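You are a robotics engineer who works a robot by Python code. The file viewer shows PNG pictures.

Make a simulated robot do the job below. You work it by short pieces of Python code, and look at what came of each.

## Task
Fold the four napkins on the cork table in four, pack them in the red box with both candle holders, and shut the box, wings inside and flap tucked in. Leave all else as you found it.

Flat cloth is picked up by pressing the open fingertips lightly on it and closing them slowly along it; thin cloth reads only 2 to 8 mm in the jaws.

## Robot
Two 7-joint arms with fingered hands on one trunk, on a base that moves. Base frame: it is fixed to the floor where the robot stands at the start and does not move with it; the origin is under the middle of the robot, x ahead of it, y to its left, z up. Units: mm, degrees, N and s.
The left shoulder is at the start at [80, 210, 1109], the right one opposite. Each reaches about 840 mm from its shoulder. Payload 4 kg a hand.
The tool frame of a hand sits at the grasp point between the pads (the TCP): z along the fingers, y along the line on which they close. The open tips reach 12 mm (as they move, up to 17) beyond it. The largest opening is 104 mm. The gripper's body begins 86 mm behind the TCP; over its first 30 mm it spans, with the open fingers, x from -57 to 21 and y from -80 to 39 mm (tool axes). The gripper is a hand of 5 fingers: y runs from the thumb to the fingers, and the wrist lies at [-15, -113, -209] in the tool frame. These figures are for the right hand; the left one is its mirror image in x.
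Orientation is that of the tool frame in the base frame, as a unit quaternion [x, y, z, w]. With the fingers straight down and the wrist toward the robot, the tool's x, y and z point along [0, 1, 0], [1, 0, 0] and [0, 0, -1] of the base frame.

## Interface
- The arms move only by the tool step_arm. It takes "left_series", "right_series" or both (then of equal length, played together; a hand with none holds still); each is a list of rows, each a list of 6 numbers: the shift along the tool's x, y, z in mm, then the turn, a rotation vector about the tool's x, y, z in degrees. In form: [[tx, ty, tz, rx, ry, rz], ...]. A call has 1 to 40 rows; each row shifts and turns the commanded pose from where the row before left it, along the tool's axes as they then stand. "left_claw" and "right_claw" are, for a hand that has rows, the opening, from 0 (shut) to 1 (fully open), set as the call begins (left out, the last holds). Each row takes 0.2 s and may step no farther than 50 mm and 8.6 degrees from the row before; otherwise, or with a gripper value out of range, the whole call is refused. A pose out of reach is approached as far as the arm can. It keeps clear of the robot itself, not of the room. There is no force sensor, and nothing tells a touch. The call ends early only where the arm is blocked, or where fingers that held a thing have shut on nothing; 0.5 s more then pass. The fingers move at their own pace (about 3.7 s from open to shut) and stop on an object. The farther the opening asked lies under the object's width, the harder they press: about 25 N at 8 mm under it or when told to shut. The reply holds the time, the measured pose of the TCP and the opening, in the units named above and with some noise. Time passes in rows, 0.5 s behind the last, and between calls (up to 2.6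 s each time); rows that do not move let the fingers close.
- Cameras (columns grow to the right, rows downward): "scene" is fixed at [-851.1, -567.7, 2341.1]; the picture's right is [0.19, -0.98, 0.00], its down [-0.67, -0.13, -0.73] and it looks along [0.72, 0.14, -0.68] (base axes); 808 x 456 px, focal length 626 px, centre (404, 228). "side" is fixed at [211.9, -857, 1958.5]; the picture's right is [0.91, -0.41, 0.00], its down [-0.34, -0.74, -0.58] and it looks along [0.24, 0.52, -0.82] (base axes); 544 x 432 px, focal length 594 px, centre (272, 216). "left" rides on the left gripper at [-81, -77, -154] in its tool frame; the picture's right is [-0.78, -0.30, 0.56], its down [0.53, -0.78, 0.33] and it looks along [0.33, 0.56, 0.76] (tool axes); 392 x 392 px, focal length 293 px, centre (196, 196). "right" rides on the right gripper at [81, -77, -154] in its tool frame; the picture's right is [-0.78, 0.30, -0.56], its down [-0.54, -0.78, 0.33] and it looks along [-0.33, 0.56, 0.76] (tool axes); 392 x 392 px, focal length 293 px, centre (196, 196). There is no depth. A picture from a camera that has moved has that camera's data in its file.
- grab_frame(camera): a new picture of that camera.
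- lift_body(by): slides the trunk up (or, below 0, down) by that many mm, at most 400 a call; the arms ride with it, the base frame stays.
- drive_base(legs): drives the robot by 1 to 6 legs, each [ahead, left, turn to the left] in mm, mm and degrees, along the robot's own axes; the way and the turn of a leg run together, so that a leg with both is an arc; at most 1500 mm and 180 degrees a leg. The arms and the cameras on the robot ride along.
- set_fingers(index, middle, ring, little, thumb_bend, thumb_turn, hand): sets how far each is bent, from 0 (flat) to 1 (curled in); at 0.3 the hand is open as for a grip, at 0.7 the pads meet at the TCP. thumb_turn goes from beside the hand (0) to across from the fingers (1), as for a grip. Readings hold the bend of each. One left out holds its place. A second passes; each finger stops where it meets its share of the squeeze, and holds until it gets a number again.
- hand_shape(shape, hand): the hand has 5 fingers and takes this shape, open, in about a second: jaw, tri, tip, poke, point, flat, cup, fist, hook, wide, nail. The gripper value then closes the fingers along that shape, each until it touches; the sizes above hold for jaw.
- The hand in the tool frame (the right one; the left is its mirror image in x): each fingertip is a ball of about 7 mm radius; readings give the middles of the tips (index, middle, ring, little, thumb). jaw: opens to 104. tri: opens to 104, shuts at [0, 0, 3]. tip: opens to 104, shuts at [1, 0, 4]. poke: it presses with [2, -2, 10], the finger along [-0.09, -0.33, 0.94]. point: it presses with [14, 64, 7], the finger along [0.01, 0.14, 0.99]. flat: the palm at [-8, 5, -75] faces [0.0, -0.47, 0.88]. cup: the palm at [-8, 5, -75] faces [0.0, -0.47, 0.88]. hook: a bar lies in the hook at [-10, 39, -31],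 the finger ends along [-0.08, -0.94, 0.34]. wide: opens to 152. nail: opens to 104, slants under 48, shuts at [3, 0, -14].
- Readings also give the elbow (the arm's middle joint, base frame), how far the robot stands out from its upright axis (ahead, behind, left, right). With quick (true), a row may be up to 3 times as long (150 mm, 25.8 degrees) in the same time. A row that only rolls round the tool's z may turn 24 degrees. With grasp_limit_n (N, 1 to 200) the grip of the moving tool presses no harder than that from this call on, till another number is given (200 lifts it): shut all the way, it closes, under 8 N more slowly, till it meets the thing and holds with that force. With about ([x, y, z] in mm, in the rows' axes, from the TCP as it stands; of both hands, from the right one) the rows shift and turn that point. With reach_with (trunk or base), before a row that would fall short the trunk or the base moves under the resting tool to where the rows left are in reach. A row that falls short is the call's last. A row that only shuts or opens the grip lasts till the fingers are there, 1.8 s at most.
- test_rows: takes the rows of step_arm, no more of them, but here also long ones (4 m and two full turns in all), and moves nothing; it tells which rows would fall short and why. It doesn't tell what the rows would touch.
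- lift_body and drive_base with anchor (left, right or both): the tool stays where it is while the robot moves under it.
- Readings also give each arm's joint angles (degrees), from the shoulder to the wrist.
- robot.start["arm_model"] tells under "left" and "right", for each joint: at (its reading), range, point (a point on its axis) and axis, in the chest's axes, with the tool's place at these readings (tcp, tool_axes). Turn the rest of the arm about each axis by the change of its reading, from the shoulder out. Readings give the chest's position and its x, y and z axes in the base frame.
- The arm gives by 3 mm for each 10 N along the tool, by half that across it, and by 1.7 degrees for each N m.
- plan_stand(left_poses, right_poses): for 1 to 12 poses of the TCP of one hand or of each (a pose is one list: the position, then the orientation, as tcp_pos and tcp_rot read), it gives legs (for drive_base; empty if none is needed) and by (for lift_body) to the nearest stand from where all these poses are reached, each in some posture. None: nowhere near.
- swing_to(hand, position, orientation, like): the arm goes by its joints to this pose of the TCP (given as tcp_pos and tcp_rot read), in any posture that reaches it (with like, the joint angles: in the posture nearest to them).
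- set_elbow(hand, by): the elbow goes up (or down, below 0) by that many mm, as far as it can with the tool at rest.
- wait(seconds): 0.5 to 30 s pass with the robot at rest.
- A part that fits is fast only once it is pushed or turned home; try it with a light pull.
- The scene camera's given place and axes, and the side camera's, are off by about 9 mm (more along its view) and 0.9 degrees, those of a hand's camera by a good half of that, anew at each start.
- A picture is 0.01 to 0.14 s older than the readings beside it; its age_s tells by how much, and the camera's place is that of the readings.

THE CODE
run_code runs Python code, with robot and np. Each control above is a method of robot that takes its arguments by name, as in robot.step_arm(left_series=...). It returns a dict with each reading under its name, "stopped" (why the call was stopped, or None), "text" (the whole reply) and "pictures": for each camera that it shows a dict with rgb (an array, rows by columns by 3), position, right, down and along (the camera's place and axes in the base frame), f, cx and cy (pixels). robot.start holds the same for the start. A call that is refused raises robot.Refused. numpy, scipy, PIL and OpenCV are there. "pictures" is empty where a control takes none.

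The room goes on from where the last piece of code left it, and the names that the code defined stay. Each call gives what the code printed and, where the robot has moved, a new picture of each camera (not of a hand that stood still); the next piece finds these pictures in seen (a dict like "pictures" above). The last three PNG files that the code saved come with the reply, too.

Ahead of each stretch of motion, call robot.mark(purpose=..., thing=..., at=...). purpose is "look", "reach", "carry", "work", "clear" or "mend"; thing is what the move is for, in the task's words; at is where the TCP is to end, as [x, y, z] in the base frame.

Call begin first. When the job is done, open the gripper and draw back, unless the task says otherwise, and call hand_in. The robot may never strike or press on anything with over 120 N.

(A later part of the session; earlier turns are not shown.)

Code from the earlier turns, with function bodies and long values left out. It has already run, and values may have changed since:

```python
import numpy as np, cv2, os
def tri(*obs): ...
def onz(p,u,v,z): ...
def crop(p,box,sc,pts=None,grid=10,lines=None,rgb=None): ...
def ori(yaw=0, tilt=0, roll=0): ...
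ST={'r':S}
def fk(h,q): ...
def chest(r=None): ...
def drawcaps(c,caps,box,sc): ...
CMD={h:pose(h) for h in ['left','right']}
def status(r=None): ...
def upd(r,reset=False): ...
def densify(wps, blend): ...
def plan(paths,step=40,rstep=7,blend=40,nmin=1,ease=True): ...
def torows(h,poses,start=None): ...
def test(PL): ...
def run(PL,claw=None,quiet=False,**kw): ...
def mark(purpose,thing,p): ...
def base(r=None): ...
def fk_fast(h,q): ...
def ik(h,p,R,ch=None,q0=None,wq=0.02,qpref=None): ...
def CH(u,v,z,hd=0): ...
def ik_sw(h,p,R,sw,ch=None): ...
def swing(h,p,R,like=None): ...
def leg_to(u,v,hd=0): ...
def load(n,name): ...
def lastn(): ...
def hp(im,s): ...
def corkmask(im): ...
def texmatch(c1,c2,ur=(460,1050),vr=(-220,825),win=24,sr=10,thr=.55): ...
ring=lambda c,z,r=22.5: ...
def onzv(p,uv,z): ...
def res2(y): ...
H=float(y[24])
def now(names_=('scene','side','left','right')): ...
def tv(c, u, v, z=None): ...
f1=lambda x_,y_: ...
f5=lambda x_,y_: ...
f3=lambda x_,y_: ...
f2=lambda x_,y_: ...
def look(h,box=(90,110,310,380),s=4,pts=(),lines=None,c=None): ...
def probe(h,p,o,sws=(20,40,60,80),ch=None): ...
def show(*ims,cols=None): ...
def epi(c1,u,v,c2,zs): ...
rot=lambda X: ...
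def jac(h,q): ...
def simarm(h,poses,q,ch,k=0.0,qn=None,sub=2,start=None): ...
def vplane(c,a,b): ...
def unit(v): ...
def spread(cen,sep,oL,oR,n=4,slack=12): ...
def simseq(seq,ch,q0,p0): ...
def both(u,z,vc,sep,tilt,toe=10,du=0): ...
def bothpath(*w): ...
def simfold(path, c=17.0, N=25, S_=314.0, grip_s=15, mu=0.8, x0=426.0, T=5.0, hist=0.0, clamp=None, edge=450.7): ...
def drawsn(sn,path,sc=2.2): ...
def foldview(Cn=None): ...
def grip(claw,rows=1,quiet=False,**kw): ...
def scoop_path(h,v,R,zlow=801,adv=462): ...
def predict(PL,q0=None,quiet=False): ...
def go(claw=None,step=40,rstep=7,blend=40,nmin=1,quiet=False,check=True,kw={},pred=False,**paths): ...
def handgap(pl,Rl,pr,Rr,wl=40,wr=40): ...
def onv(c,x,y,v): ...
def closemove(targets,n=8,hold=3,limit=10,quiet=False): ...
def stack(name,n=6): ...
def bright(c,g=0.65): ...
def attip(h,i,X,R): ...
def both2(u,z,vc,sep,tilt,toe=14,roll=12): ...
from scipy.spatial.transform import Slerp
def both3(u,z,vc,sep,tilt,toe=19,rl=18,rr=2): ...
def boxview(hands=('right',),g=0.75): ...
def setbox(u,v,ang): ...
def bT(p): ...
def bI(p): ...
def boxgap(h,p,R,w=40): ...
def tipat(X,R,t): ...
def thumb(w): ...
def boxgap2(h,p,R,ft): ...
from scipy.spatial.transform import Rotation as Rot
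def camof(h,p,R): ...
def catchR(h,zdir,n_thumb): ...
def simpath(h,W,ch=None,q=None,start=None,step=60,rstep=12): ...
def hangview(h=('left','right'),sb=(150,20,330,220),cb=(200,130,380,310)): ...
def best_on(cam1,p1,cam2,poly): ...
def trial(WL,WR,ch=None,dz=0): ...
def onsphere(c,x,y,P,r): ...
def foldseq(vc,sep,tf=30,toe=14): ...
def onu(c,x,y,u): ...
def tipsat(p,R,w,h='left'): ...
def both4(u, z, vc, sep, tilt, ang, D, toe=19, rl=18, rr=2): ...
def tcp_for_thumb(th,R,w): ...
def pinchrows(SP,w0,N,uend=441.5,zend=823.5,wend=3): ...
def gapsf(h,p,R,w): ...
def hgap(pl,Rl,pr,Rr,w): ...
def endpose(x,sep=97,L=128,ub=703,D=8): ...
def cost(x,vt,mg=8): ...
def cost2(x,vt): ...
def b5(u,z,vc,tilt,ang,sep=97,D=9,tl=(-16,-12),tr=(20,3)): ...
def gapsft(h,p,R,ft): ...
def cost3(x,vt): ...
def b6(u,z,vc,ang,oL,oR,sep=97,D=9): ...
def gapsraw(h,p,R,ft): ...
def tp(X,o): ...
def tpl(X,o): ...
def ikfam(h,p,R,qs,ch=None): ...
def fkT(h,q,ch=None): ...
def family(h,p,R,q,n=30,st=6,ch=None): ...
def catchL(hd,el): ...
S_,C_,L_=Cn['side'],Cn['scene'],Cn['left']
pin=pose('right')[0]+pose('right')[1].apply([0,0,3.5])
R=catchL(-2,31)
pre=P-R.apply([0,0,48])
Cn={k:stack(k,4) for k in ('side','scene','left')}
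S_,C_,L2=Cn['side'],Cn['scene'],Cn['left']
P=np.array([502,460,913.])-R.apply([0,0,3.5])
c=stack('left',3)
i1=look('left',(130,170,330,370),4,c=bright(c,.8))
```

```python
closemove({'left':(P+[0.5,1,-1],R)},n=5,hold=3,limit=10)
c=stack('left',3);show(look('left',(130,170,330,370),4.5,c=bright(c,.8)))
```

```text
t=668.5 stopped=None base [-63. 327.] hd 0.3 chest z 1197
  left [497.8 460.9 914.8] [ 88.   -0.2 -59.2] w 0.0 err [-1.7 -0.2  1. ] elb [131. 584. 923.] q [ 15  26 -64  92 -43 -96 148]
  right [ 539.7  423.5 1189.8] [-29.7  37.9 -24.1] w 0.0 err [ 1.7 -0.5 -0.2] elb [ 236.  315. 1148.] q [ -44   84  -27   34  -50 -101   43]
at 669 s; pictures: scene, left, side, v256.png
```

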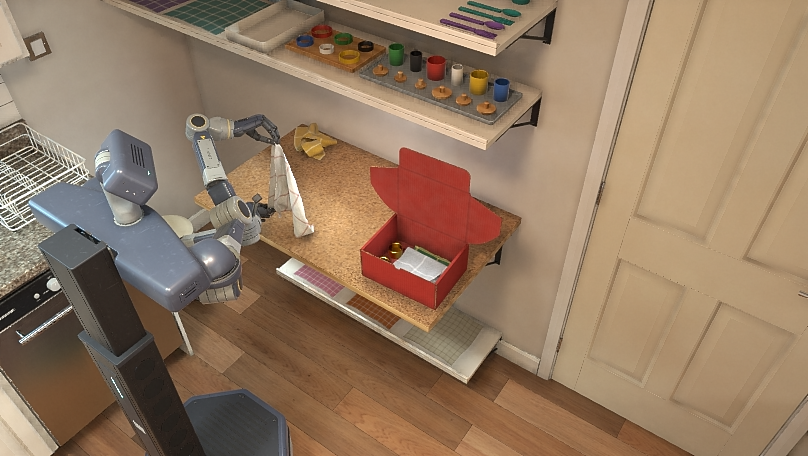

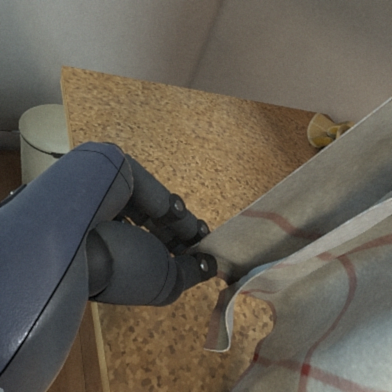

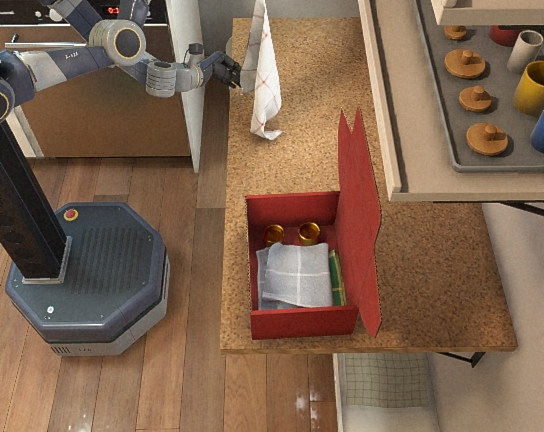

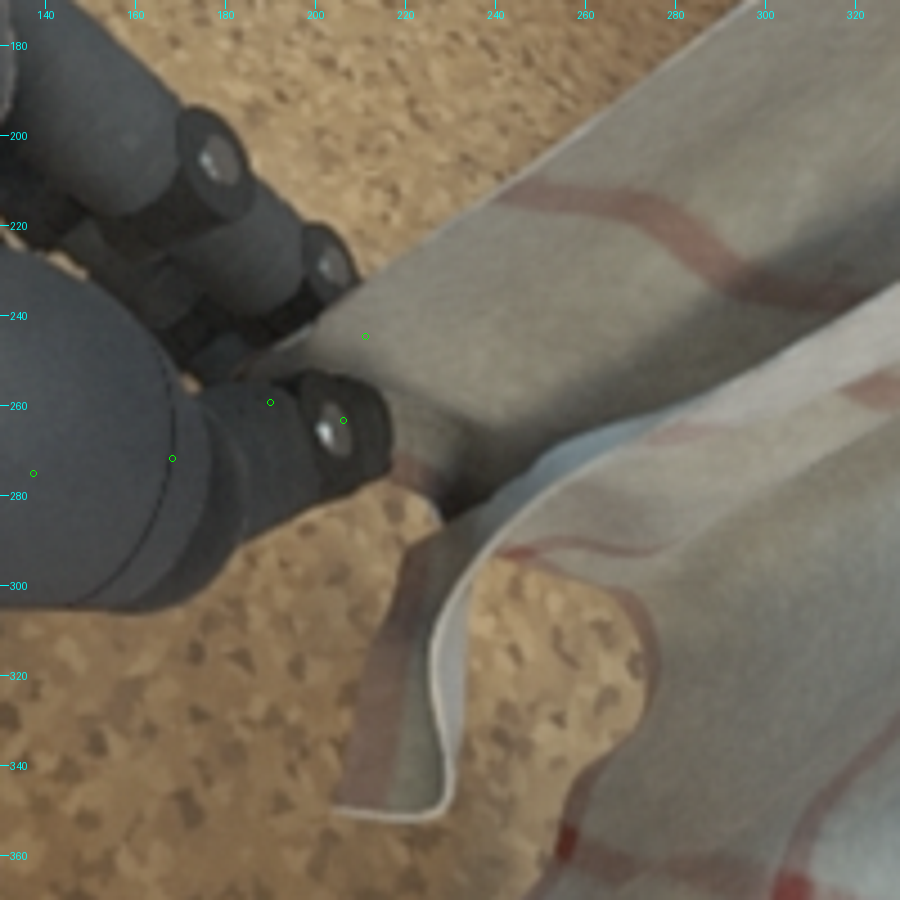

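```python
Wp=spread((408,385,1135),272,ori(-12,33,0),ori(12,33,0))
PL=plan(Wp,32,7,40);print(len(PL['left']))
oL=simarm('left',PL['left'],ST['r']['left_joint angles'],chest());oR=simarm('right',PL['right'],ST['r']['right_joint angles'],chest())
def armgap(ql,qr,ch=None):
    a=fkT('left',ql,ch);b=fkT('right',qr,ch)
    def pts(f,h):
        P=f[2];return np.array([P[3]+(P[5]-P[3])*t for t in np.linspace(0,1,6)]+[P[1]+(P[3]-P[1])*t for t in (.5,.75)]+[P[6],camof(h,f[0],f[1])['position']])
    A=pts(a,'left');B=pts(b,'right');return np.linalg.norm(A[:,None]-B[None],axis=-1).min()
print([int(armgap(a[0],b[0])) for a,b in zip(oL,oR)])
print([int(np.linalg.norm(a[0]-b[0])) for a,b in zip(PL['left'],PL['right'])])
predict(PL);
```

```text
16
[145, 133, 132, 134, 135, 140, 140, 126, 116, 111, 112, 120, 132, 149, 167, 175]
[277, 272, 269, 266, 264, 262, 261, 260, 260, 260, 260, 261, 263, 265, 269, 272]
 pred left q [ 69  68 -61 134  45 -72  39] elb [ 101.  798. 1072.] counter gap 86 table/box gap 266 margins [ 35  56  54  11 115  20  27] max j6 -64 min j2 11
 pred right q [ -16   39   -6  132   -7 -101    5] elb [185. 161. 950.] counter gap 544 table/box gap 212 margins [ 65  43 120  15 114  10 131] max j6 -101 min j2 39
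at 669 s; pictures: none, as the robot has not moved
```

```python
def armgap2(ql,qr,ch=None):
    a=fkT('left',ql,ch);b=fkT('right',qr,ch)
    def pts(f,h):
        P=f[2];X=[P[3]+(P[5]-P[3])*t for t in np.linspace(0,1,6)]+[P[1]+(P[3]-P[1])*t for t in (.5,.75)]+[P[6],camof(h,f[0],f[1])['position']]
        return np.array(X),np.array([65,50,45,45,45,52,55,55,45,25])
    (A,ra),(B,rb)=pts(a,'left'),pts(b,'right');Dm=np.linalg.norm(A[:,None]-B[None],axis=-1)-ra[:,None]-rb[None]
    return int(Dm.min()),np.unravel_index(Dm.argmin(),Dm.shape)
def pathgap(PL):
    oL=simarm('left',PL['left'],ST['r']['left_joint angles'],chest());oR=simarm('right',PL['right'],ST['r']['right_joint angles'],chest())
    g=[armgap2(a[0],b[0]) for a,b in zip(oL,oR)];k=int(np.argmin([x[0] for x in g]));print([x[0] for x in g],'worst pair',tuple(int(i) for i in g[k][1]))
pathgap(PL)
sr=Slerp([0,1],Rot.concatenate([CMD['right'][1],ori(12,33,0)]));sl=Slerp([0,1],Rot.concatenate([CMD['left'][1],ori(-12,33,0)]))
W2=dict(left=[(p,sl(t)) for (p,_),t in zip(Wp['left'],(.25,.5,.78,1))],right=[(p+[0,dv,0],sr(t)) for (p,_),t,dv in zip(Wp['right'],(.45,.8,.95,1),(-15,-20,-10,0))])
W2['left']=[(p+[0,dv,0],R_) for (p,R_),dv in zip(W2['left'],(-15,-20,-10,0))]
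PL2=plan(W2,32,7,40);pathgap(PL2);predict(PL2);
```

```text
[28, 16, 21, 38, 56, 70, 76, 76, 66, 61, 62, 70, 82, 99, 117, 125] worst pair (5, 0)
[24, 10, 17, 39, 62, 88, 99, 93, 89, 88, 90, 95, 100, 109, 119, 125] worst pair (5, 0)
 pred left q [ 69  69 -62 134  46 -71  40] elb [  99.  801. 1077.] counter gap 87 table/box gap 265 margins [ 38  55  56  12 115  20  27] max j6 -69 min j2 15
 pred right q [ -17   38   -5  132   -7 -101    5] elb [183. 165. 950.] counter gap 545 table/box gap 210 margins [ 65  44 121  15 114  13 132] max j6 -99 min j2 38
at 669 s; pictures: none, as the robot has not moved
```

```python
W2=dict(left=[((497,474,922),sl(.2))]+[(p,sl(t)) for (p,_),t in zip(Wp['left'],(.42,.65,.85,1))],right=[((532,412,1186),sr(.15))]+[(p,sr(t)) for (p,_),t in zip(Wp['right'],(.4,.72,.92,1))])
PL2=plan(W2,32,7,40);pathgap(PL2);print([int(np.linalg.norm(a[0]-b[0])) for a,b in zip(PL2['left'],PL2['right'])])
mark('work','white napkin',(408,521,1135))
go(**W2,step=32,pred=True)
robot.wait(seconds=0.8)
Cn=hangview(h=('left','right'),sb=(150,0,290,200),cb=(200,130,360,310))
```

```text
[37, 32, 31, 34, 46, 65, 73, 83, 98, 100, 93, 92, 98, 105, 117, 125] worst pair (5, 0)
[279, 277, 274, 271, 269, 267, 265, 263, 261, 260, 260, 260, 261, 263, 268, 272]
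 pred left q [ 73  75 -66 134  47 -66  45] elb [  86.  817. 1111.] counter gap 84 table/box gap 264 margins [ 31  49  48  13 115  21  26] max j6 -61 min j2 13
 pred right q [ -17   38   -5  132   -7 -101    5] elb [184. 164. 950.] counter gap 542 table/box gap 212 margins [ 64  42 120  15 114  13 130] max j6 -101 min j2 38
t=672.6 stopped=None base [-63. 327.] hd 0.3 chest z 1197
  left [ 405.6  520.9 1135.5] [-12.   33.3  -0.2] w 0.0 err [-2.4 -0.1  0.5] elb [  66.  826. 1142.] q [ 77  81 -69 134  48 -60  50]
  right [ 409.   248.7 1135.1] [11.9 32.7  0.3] w 0.0 err [ 1.  -0.3  0.1] elb [185. 163. 952.] q [ -17   39   -5  132   -8 -101    5]
at 674 s; pictures: scene, right, left, side, v257.png
```

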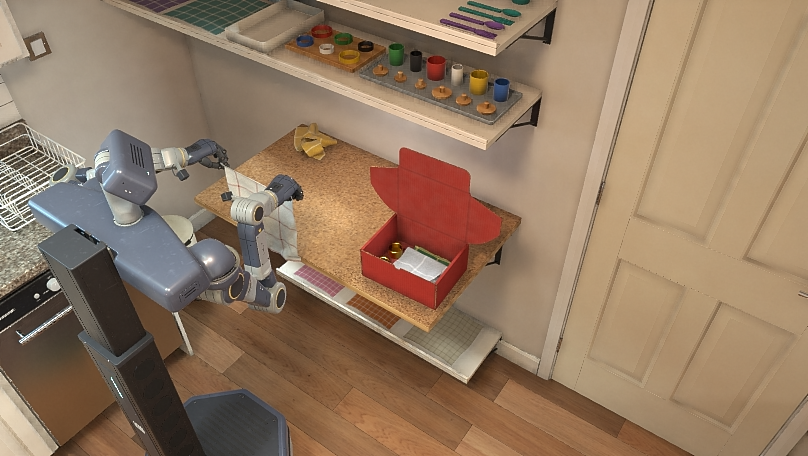

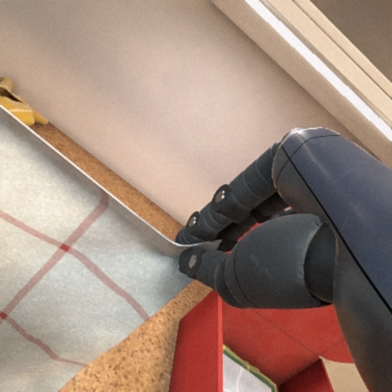

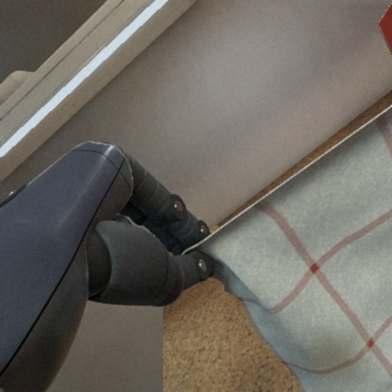

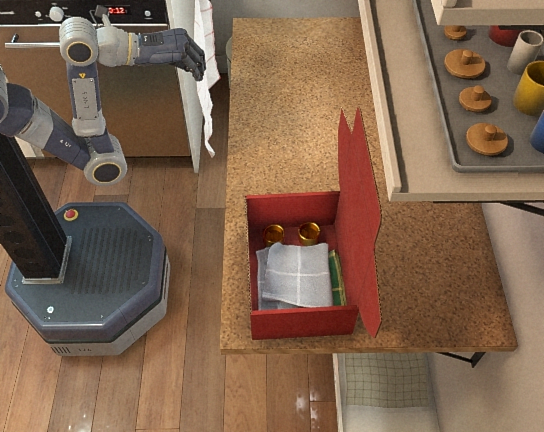

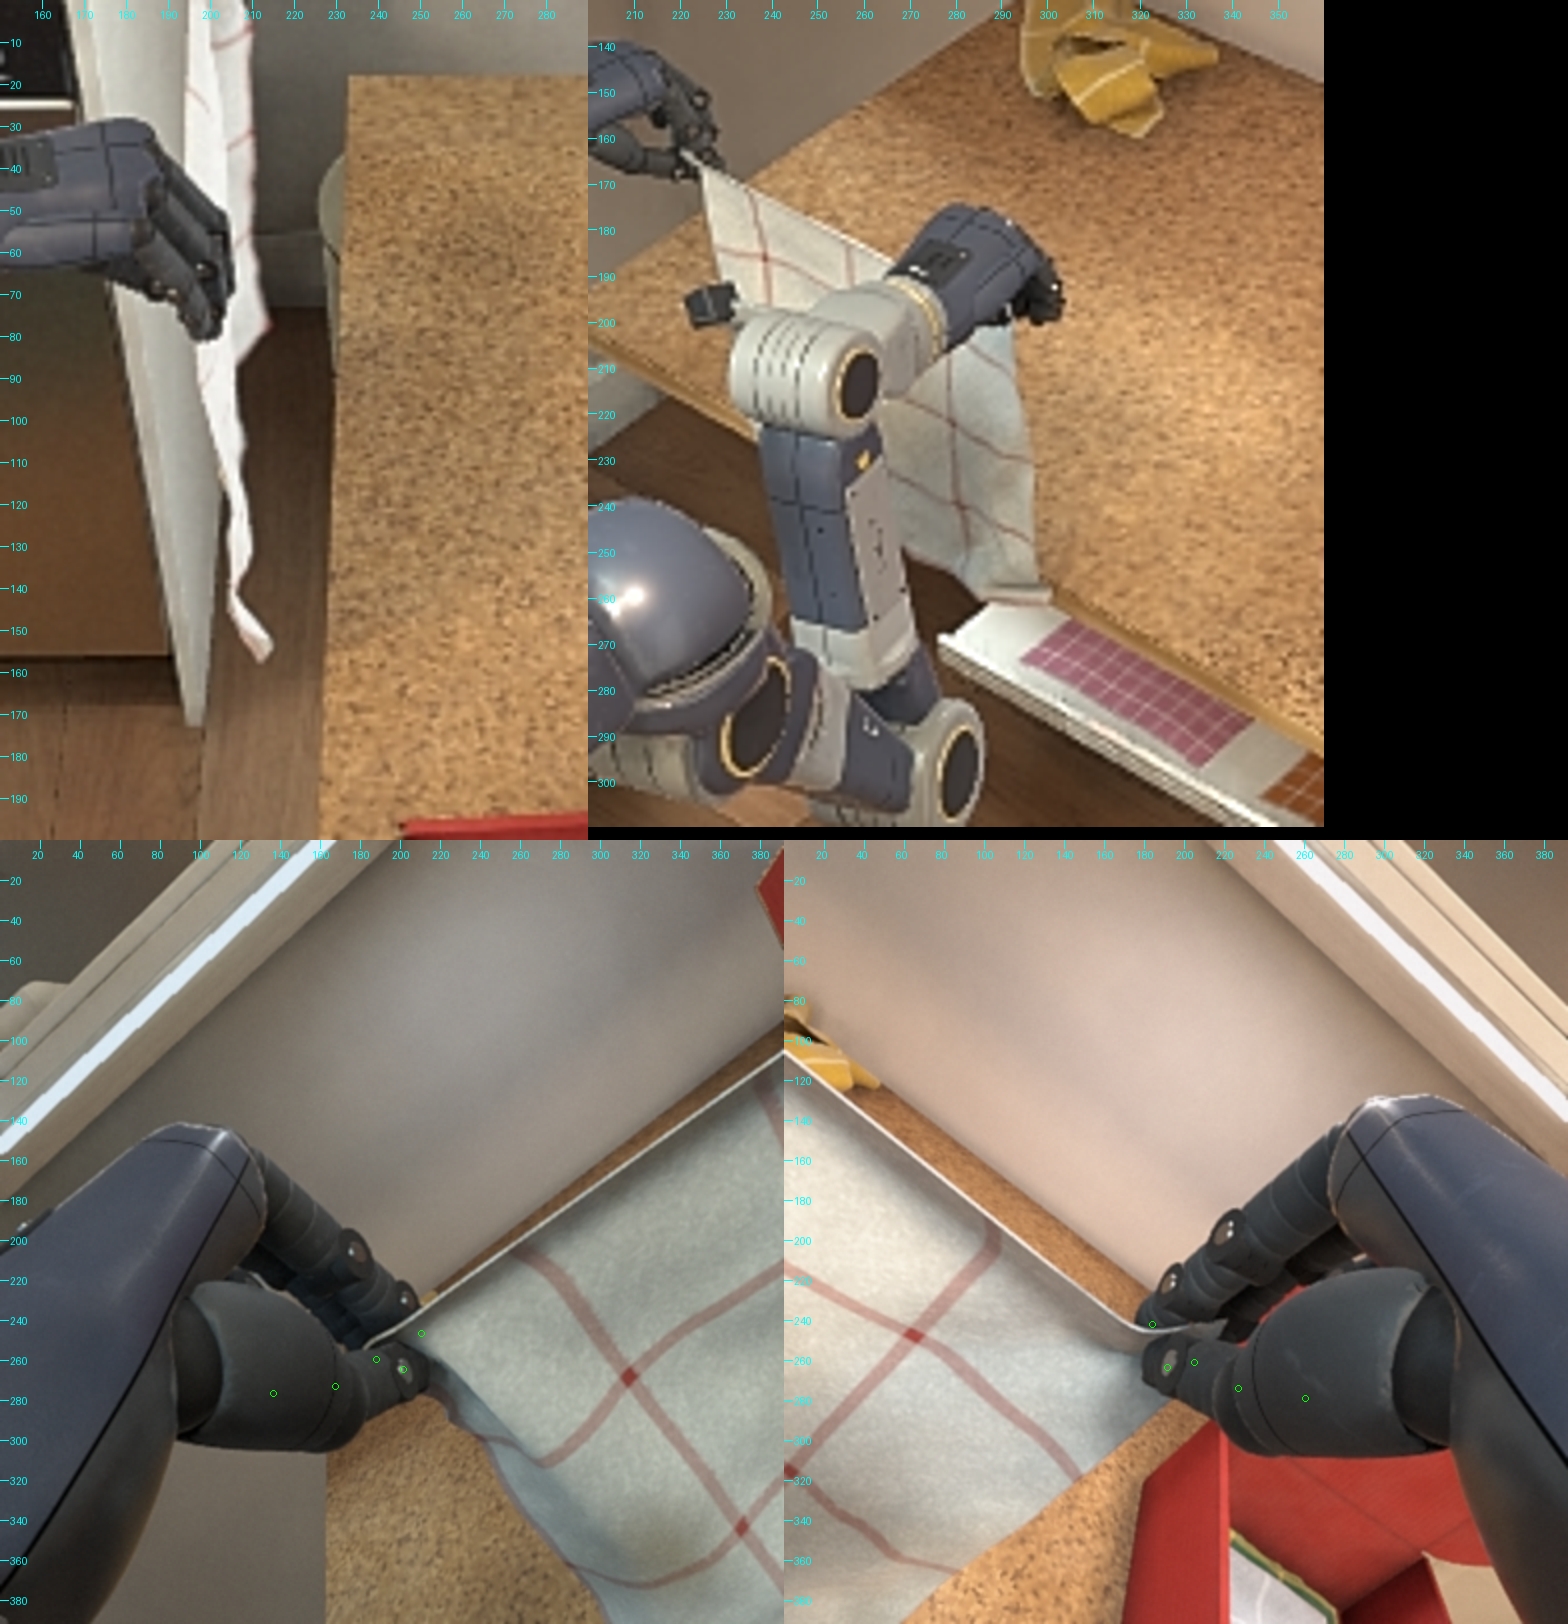

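```python
S_,C_=Cn['side'],Cn['scene']
print('D',tri((S_,212,157.5),(C_,300.5,260.5)),'A',onv(S_,214,77,535),onv(S_,214,77,520))
cp,cR=chest();ch=(cp+[0,0,-85],cR);q0={h:ST['r'][h+'_joint angles'] for h in CMD};p1={h:(CMD[h][0]+[0,0,-85],CMD[h][1]) for h in CMD}
def BW(L):
    a=[both(*x) for x in L];return dict(left=[x[0] for x in a],right=[x[1] for x in a])
vc,sep=385,274
drag=BW([(540,925,vc,sep,25,14),(710,868,vc,sep,25,14)])
back=BW([(652,905,vc,sep,30,14),(570,900,vc,sep,35,14),(500,868,vc,sep,38,14),(433,834,vc,sep,38,14)])
rel=BW([(392,840,vc,sep,35,14)])
simseq([('drag',drag),('back',back),('rel',rel)],ch,q0,p1);
```

```text
D (array([415.9, 254.3, 849.6]), [1.8, 1.8]) A [408.6 535.  851.8] [410.3 520.  865.3]
drag     left  q [ 31  77 -89  52  63 -22  18] elb [ 256  707 1043] minz 1023 maxv 825 marg [ 33  44  58  16 101  56 123] j6max -22 j2min 73
drag     right q [ -8  53   0  51   8 -43  -9] elb [245 148 917] minz 845 maxv 160 marg [ 91  71 143  17 156  18 163] j6max -43 j2min 31
back     left  q [  99   42 -117  117    1  -23   37] elb [-34 738 894] minz 894 maxv 771 marg [  8  47  30  30 108  84 130] j6max -23 j2min 42
back     right q [-14  -8  -2 116  -5 -33   5] elb [-43 100 819] minz 812 maxv 147 marg [ 93  58 145  31 156  65 164] j6max -33 j2min -8
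rel      left  q [ 107   46 -124  125    1  -27   38] elb [-64 747 912] minz 903 maxv 747 marg [  0  78  23  22 163  88 134] j6max -25 j2min 44
rel      right q [-15 -14  -5 124 -10 -38   8] elb [-71  90 827] minz 822 maxv 95 marg [ 92  52 142  23 154  77 164] j6max -35 j2min -14
at 674 s; pictures: none, as the robot has not moved
```

```python
mark('work','white napkin',(705,522,868))
r=upd(robot.lift_body(by=-85),True)
drag=BW([(540,925,vc,sep,25,14),(705,868,vc,sep,25,14)])
go(**drag,step=30,blend=70,pred=True)
robot.wait(seconds=0.5)
Cn=now();S_,C_=Cn['side'],Cn['scene']
show(crop(S_,(205,20,365,200),5),crop(C_,(225,150,365,290),6.4))
```

```text
pred left q [ 32  76 -88  53  61 -22  20] elb [ 253.  710. 1040.] counter gap 73 table/box gap 224 margins [ 32  44  59  15 103  55 122] max j6 -22 min j2 73
 pred right q [ -8  52   0  53   8 -43  -8] elb [241. 147. 913.] counter gap 647 table/box gap 137 margins [ 91  72 143  17 156  17 164] max j6 -43 min j2 31
t=678.8 stopped=None base [-63. 327.] hd 0.3 chest z 1112
  left [704.2 521.5 866.9] [-14.   24.9   0.1] w 0.0 err [-0.8 -0.5 -1.1] elb [ 249.  711. 1038.] q [ 33  76 -88  55  59 -23  20]
  right [705.4 248.2 867.6] [14.2 25.2 -0.1] w 0.0 err [ 0.4  0.2 -0.4] elb [239. 144. 910.] q [ -8  52  -1  54   8 -44  -8]
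at 679 s; pictures: scene, right, left, side, v258.png
```

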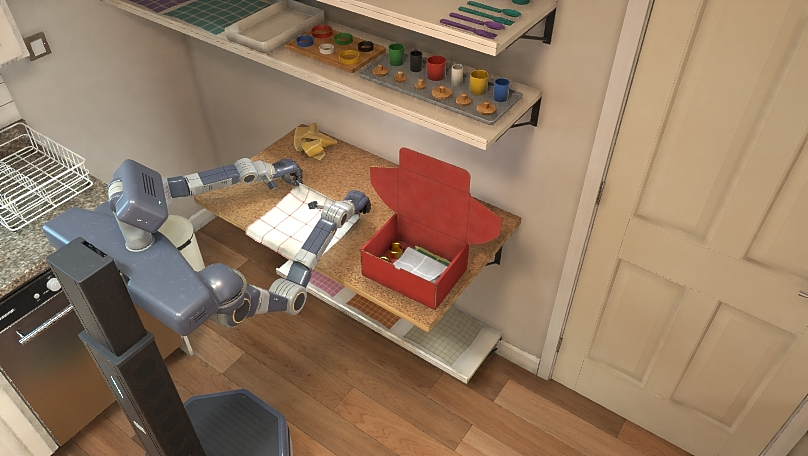

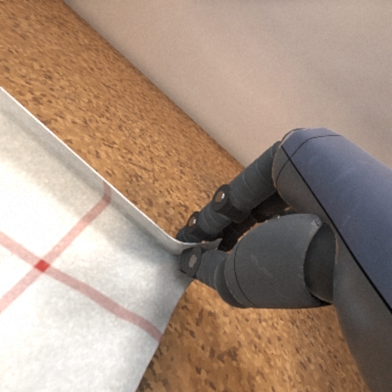

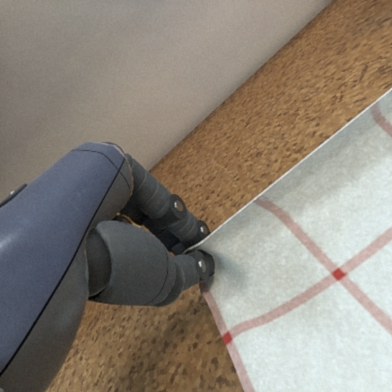

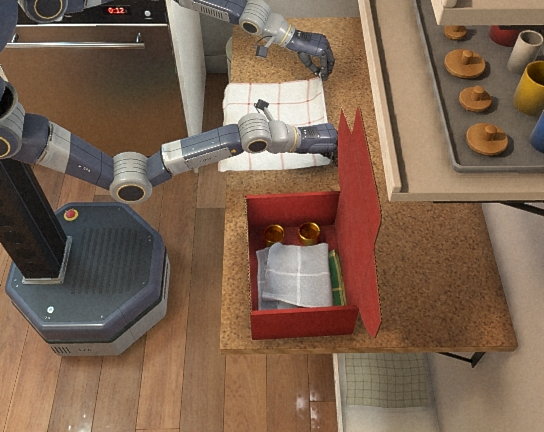

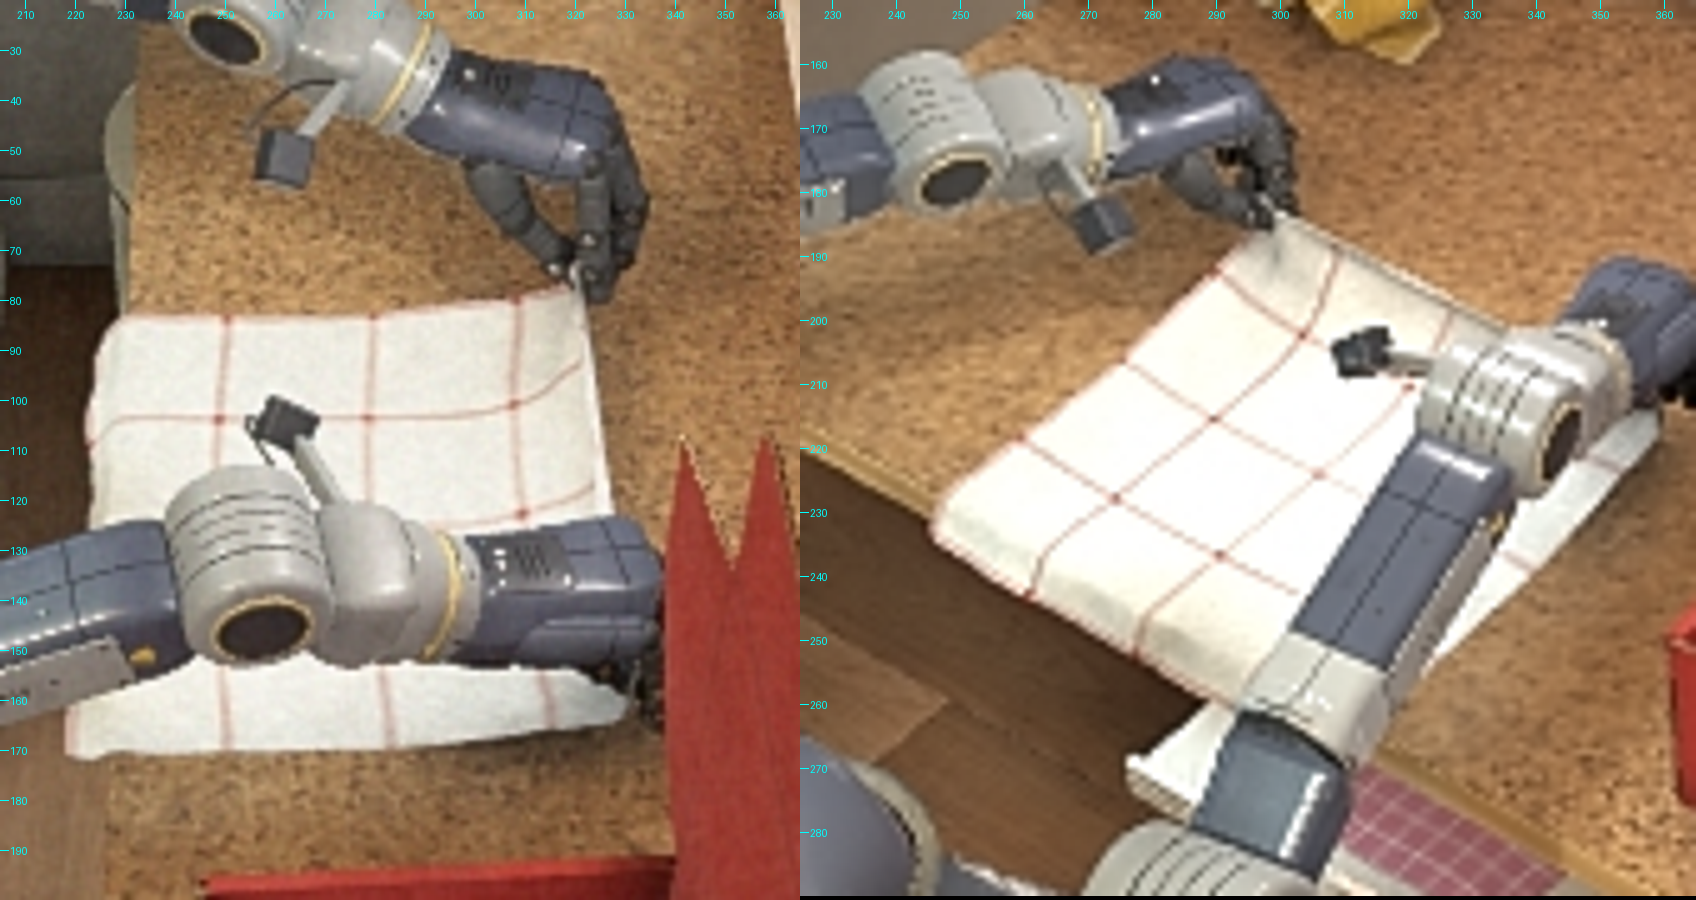

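```python
for px in [(250.3,84),(248.7,103.7),(250.3,169),(280,83.5),(278.5,103.3),(283.3,169),(219,171),(223,108)]: print(px,onz(S_,*px,H+2))
print(tri((S_,222.7,108.5),(C_,261,243)),tri((S_,250.3,84),(C_,259.7,219)))
L_,R_=Cn['left'],Cn['right']
for nm,c,px in [('Ldot',L_,(226,338)),('Lx',L_,(338,275)),('Rx',R_,(41,265))]:
    pass
print('X left',tri((L_,338,275),(S_,307.7,101),(C_,303.4,202.3)),'dot',tri((L_,226,338),(S_,308.5,80),(C_,290,192)))
show(look('left',(150,200,260,310),7,c=L_),look('right',(140,200,250,310),7,c=R_))
```

```text
(250.3, 84) [505.8 539.7 821.3]
(248.7, 103.7) [502.2 463.7 821.3]
(250.3, 169) [508.4 238.  821.3]
(280, 83.5) [587.6 540.8 821.3]
(278.5, 103.3) [582.  464.3 821.3]
(283.3, 169) [589.6 237.1 821.3]
(219, 171) [431.6 232.6 821.3]
(223, 108) [433.9 448.4 821.3]
(array([431.3, 462.9, 803.8]), [0.9, 0.9]) (array([505.8, 539. , 821.6]), [0.3, 0.3])
X left (array([660.1, 466. , 827.7]), [0.3, 0.4, 0.4]) dot (array([665.4, 536.8, 838.1]), [0.6, 1.0, 1.3])
at 679 s; pictures: v259.png
```

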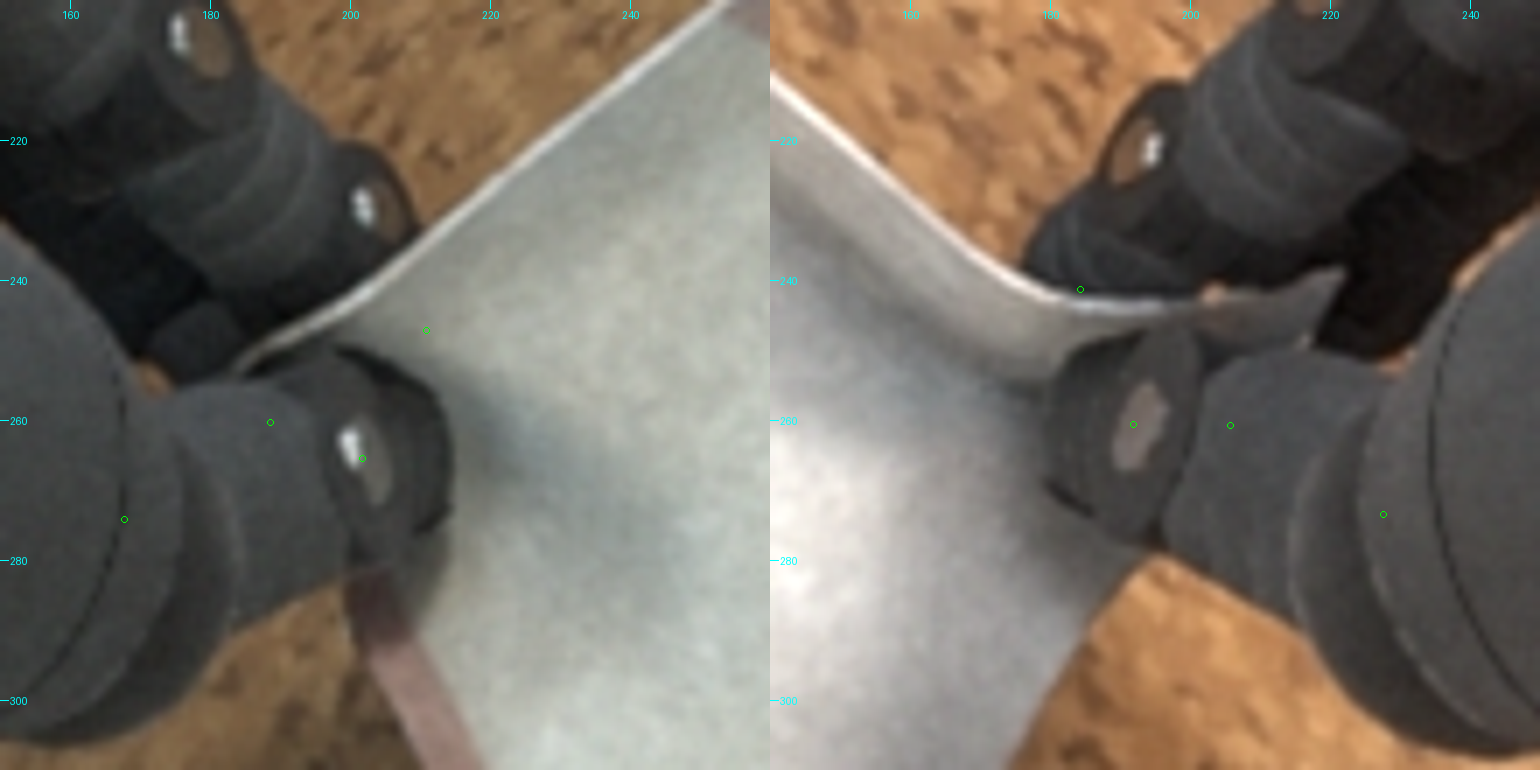

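```python
mark('work','white napkin',(441,526,835))
back=BW([(650,905,386,275,30,14),(570,900,388,275,35,14),(505,868,389,275,38,14),(441,836,389,275,38,14)])
go(**back,step=[28,28,24,18],blend=40,pred=True)
robot.wait(seconds=0.5)
Cn=foldview();S_,C_=Cn['side'],Cn['scene']
```

```text
pred left q [  98   42 -114  116    5  -23   34] elb [-28. 738. 893.] counter gap 46 table/box gap 225 margins [  9  48  33  31 109  84 133] max j6 -23 min j2 42
 pred right q [-14  -7  -3 115  -6 -34   6] elb [-33. 101. 817.] counter gap 663 table/box gap 144 margins [ 93  59 144  32 156  64 165] max j6 -34 min j2 -7
t=682.6 stopped=None base [-63. 327.] hd 0.3 chest z 1112
  left [440.3 525.8 835.6] [-14.2  38.1  -0. ] w 0.0 err [-0.7 -0.7 -0.4] elb [-33. 733. 892.] q [  99   41 -114  116    7  -22   31]
  right [441.3 250.5 835.6] [13.9 38.  -0.1] w 0.0 err [ 0.3 -1.  -0.4] elb [-33.  99. 816.] q [-14  -6  -4 115  -6 -34   6]
at 683 s; pictures: scene, right, left, side, v260.png
```

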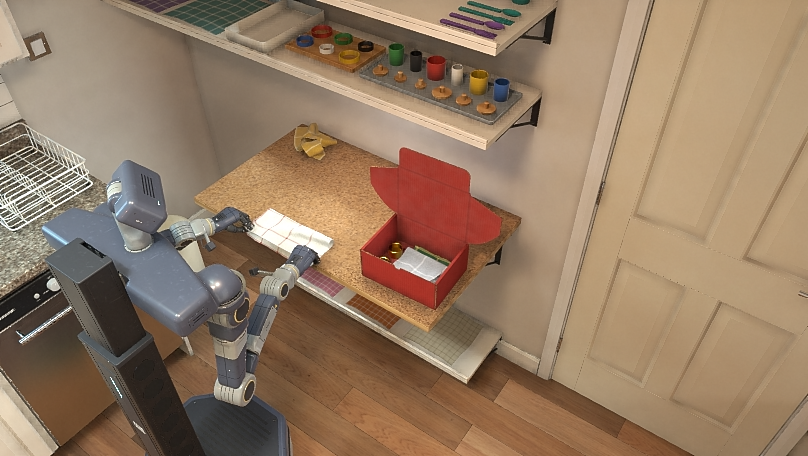

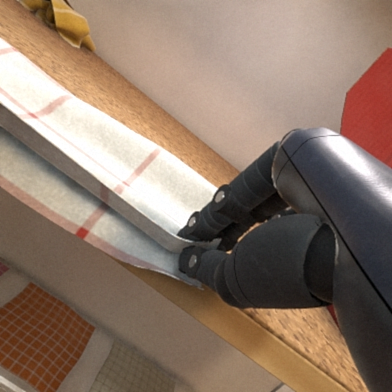

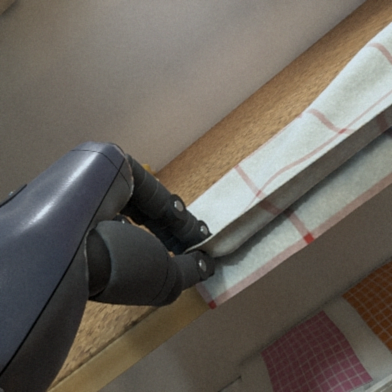

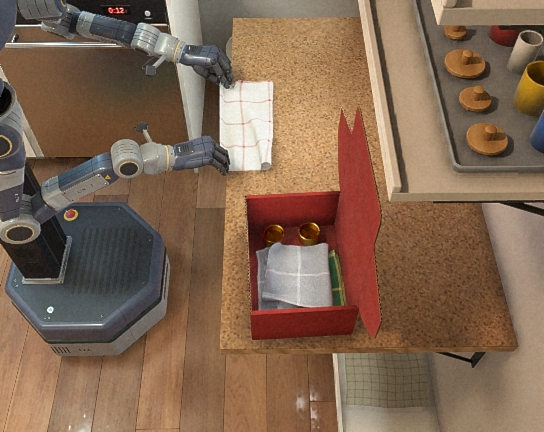

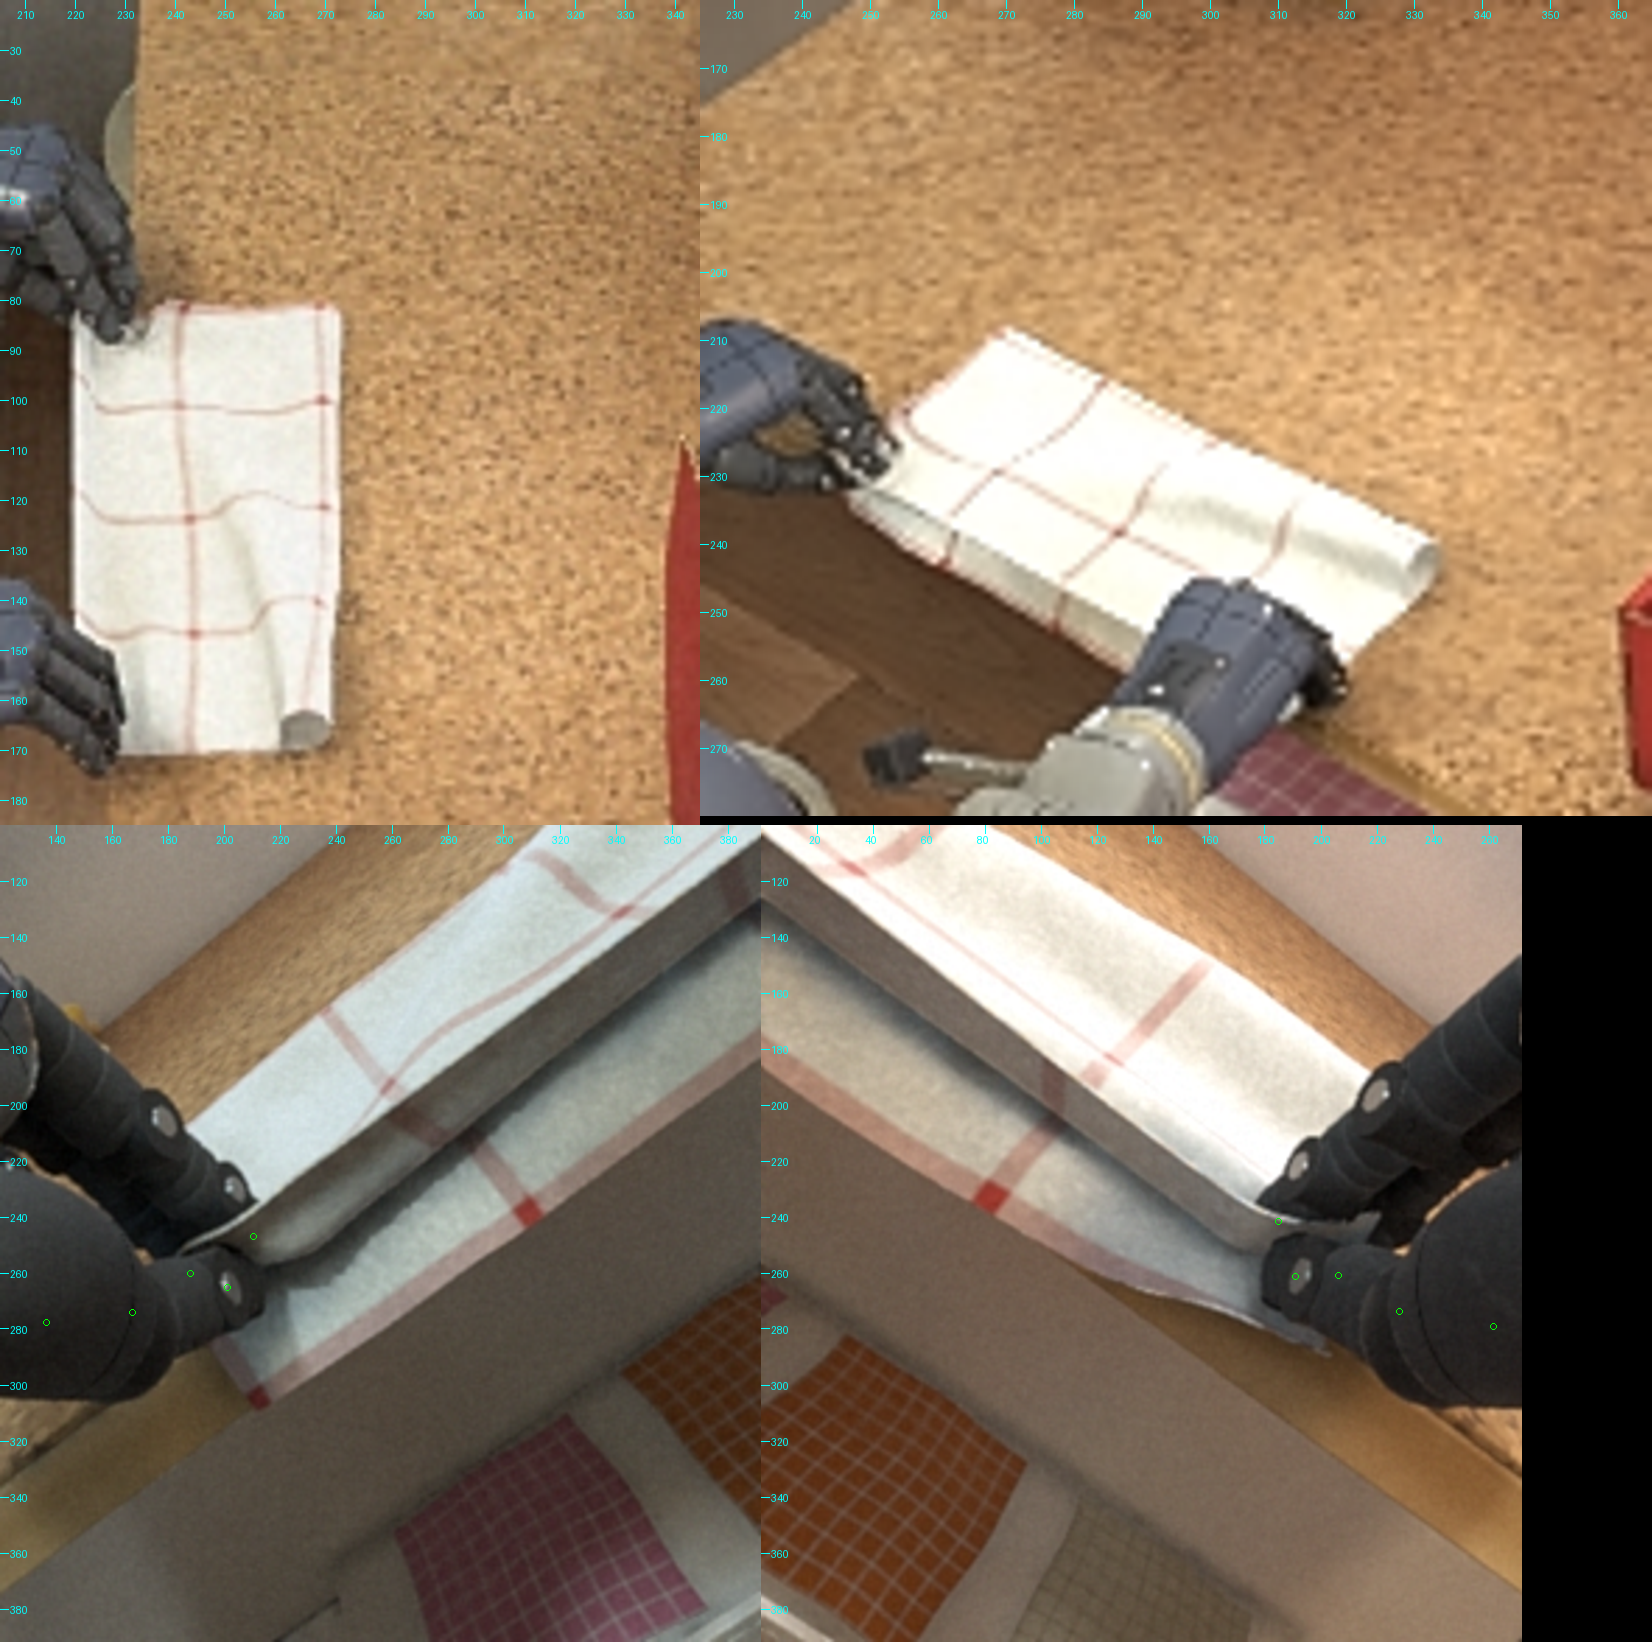

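```python
mark('clear','white napkin',(396,526,843))
rel=BW([(438,836,389,275,38,14),(396,843,389,275,35,14)])
go(**rel,claw={'left':0.3,'right':0.3},step=[1,16],blend=2,pred=True)
robot.wait(seconds=0.5)
Cn=foldview();S_,C_,L_,R_=Cn['side'],Cn['scene'],Cn['left'],Cn['right']
```

```text
pred left q [ 107   45 -122  124    7  -27   32] elb [-64. 742. 906.] counter gap 66 table/box gap 413 margins [  0  79  25  23 157  88 140] max j6 -23 min j2 41
 pred right q [-15 -13  -6 123 -10 -39   9] elb [-64.  92. 824.] counter gap 706 table/box gap 411 margins [ 92  53 141  24 154  76 163] max j6 -34 min j2 -13
t=686.0 stopped=None base [-63. 327.] hd 0.3 chest z 1112
  left [395.3 526.9 842.7] [-14.2  35.1   0.3] w 31.5 err [-0.7  0.4 -0.3] elb [-61. 754. 923.] q [ 105   49 -122  124    2  -26   40]
  right [396.2 250.4 842.3] [13.9 35.  -0.3] w 30.4 err [ 0.2 -1.1 -0.7] elb [-65.  90. 824.] q [-15 -13  -6 124 -12 -39  10]
at 686 s; pictures: scene, right, left, side, v261.png
```

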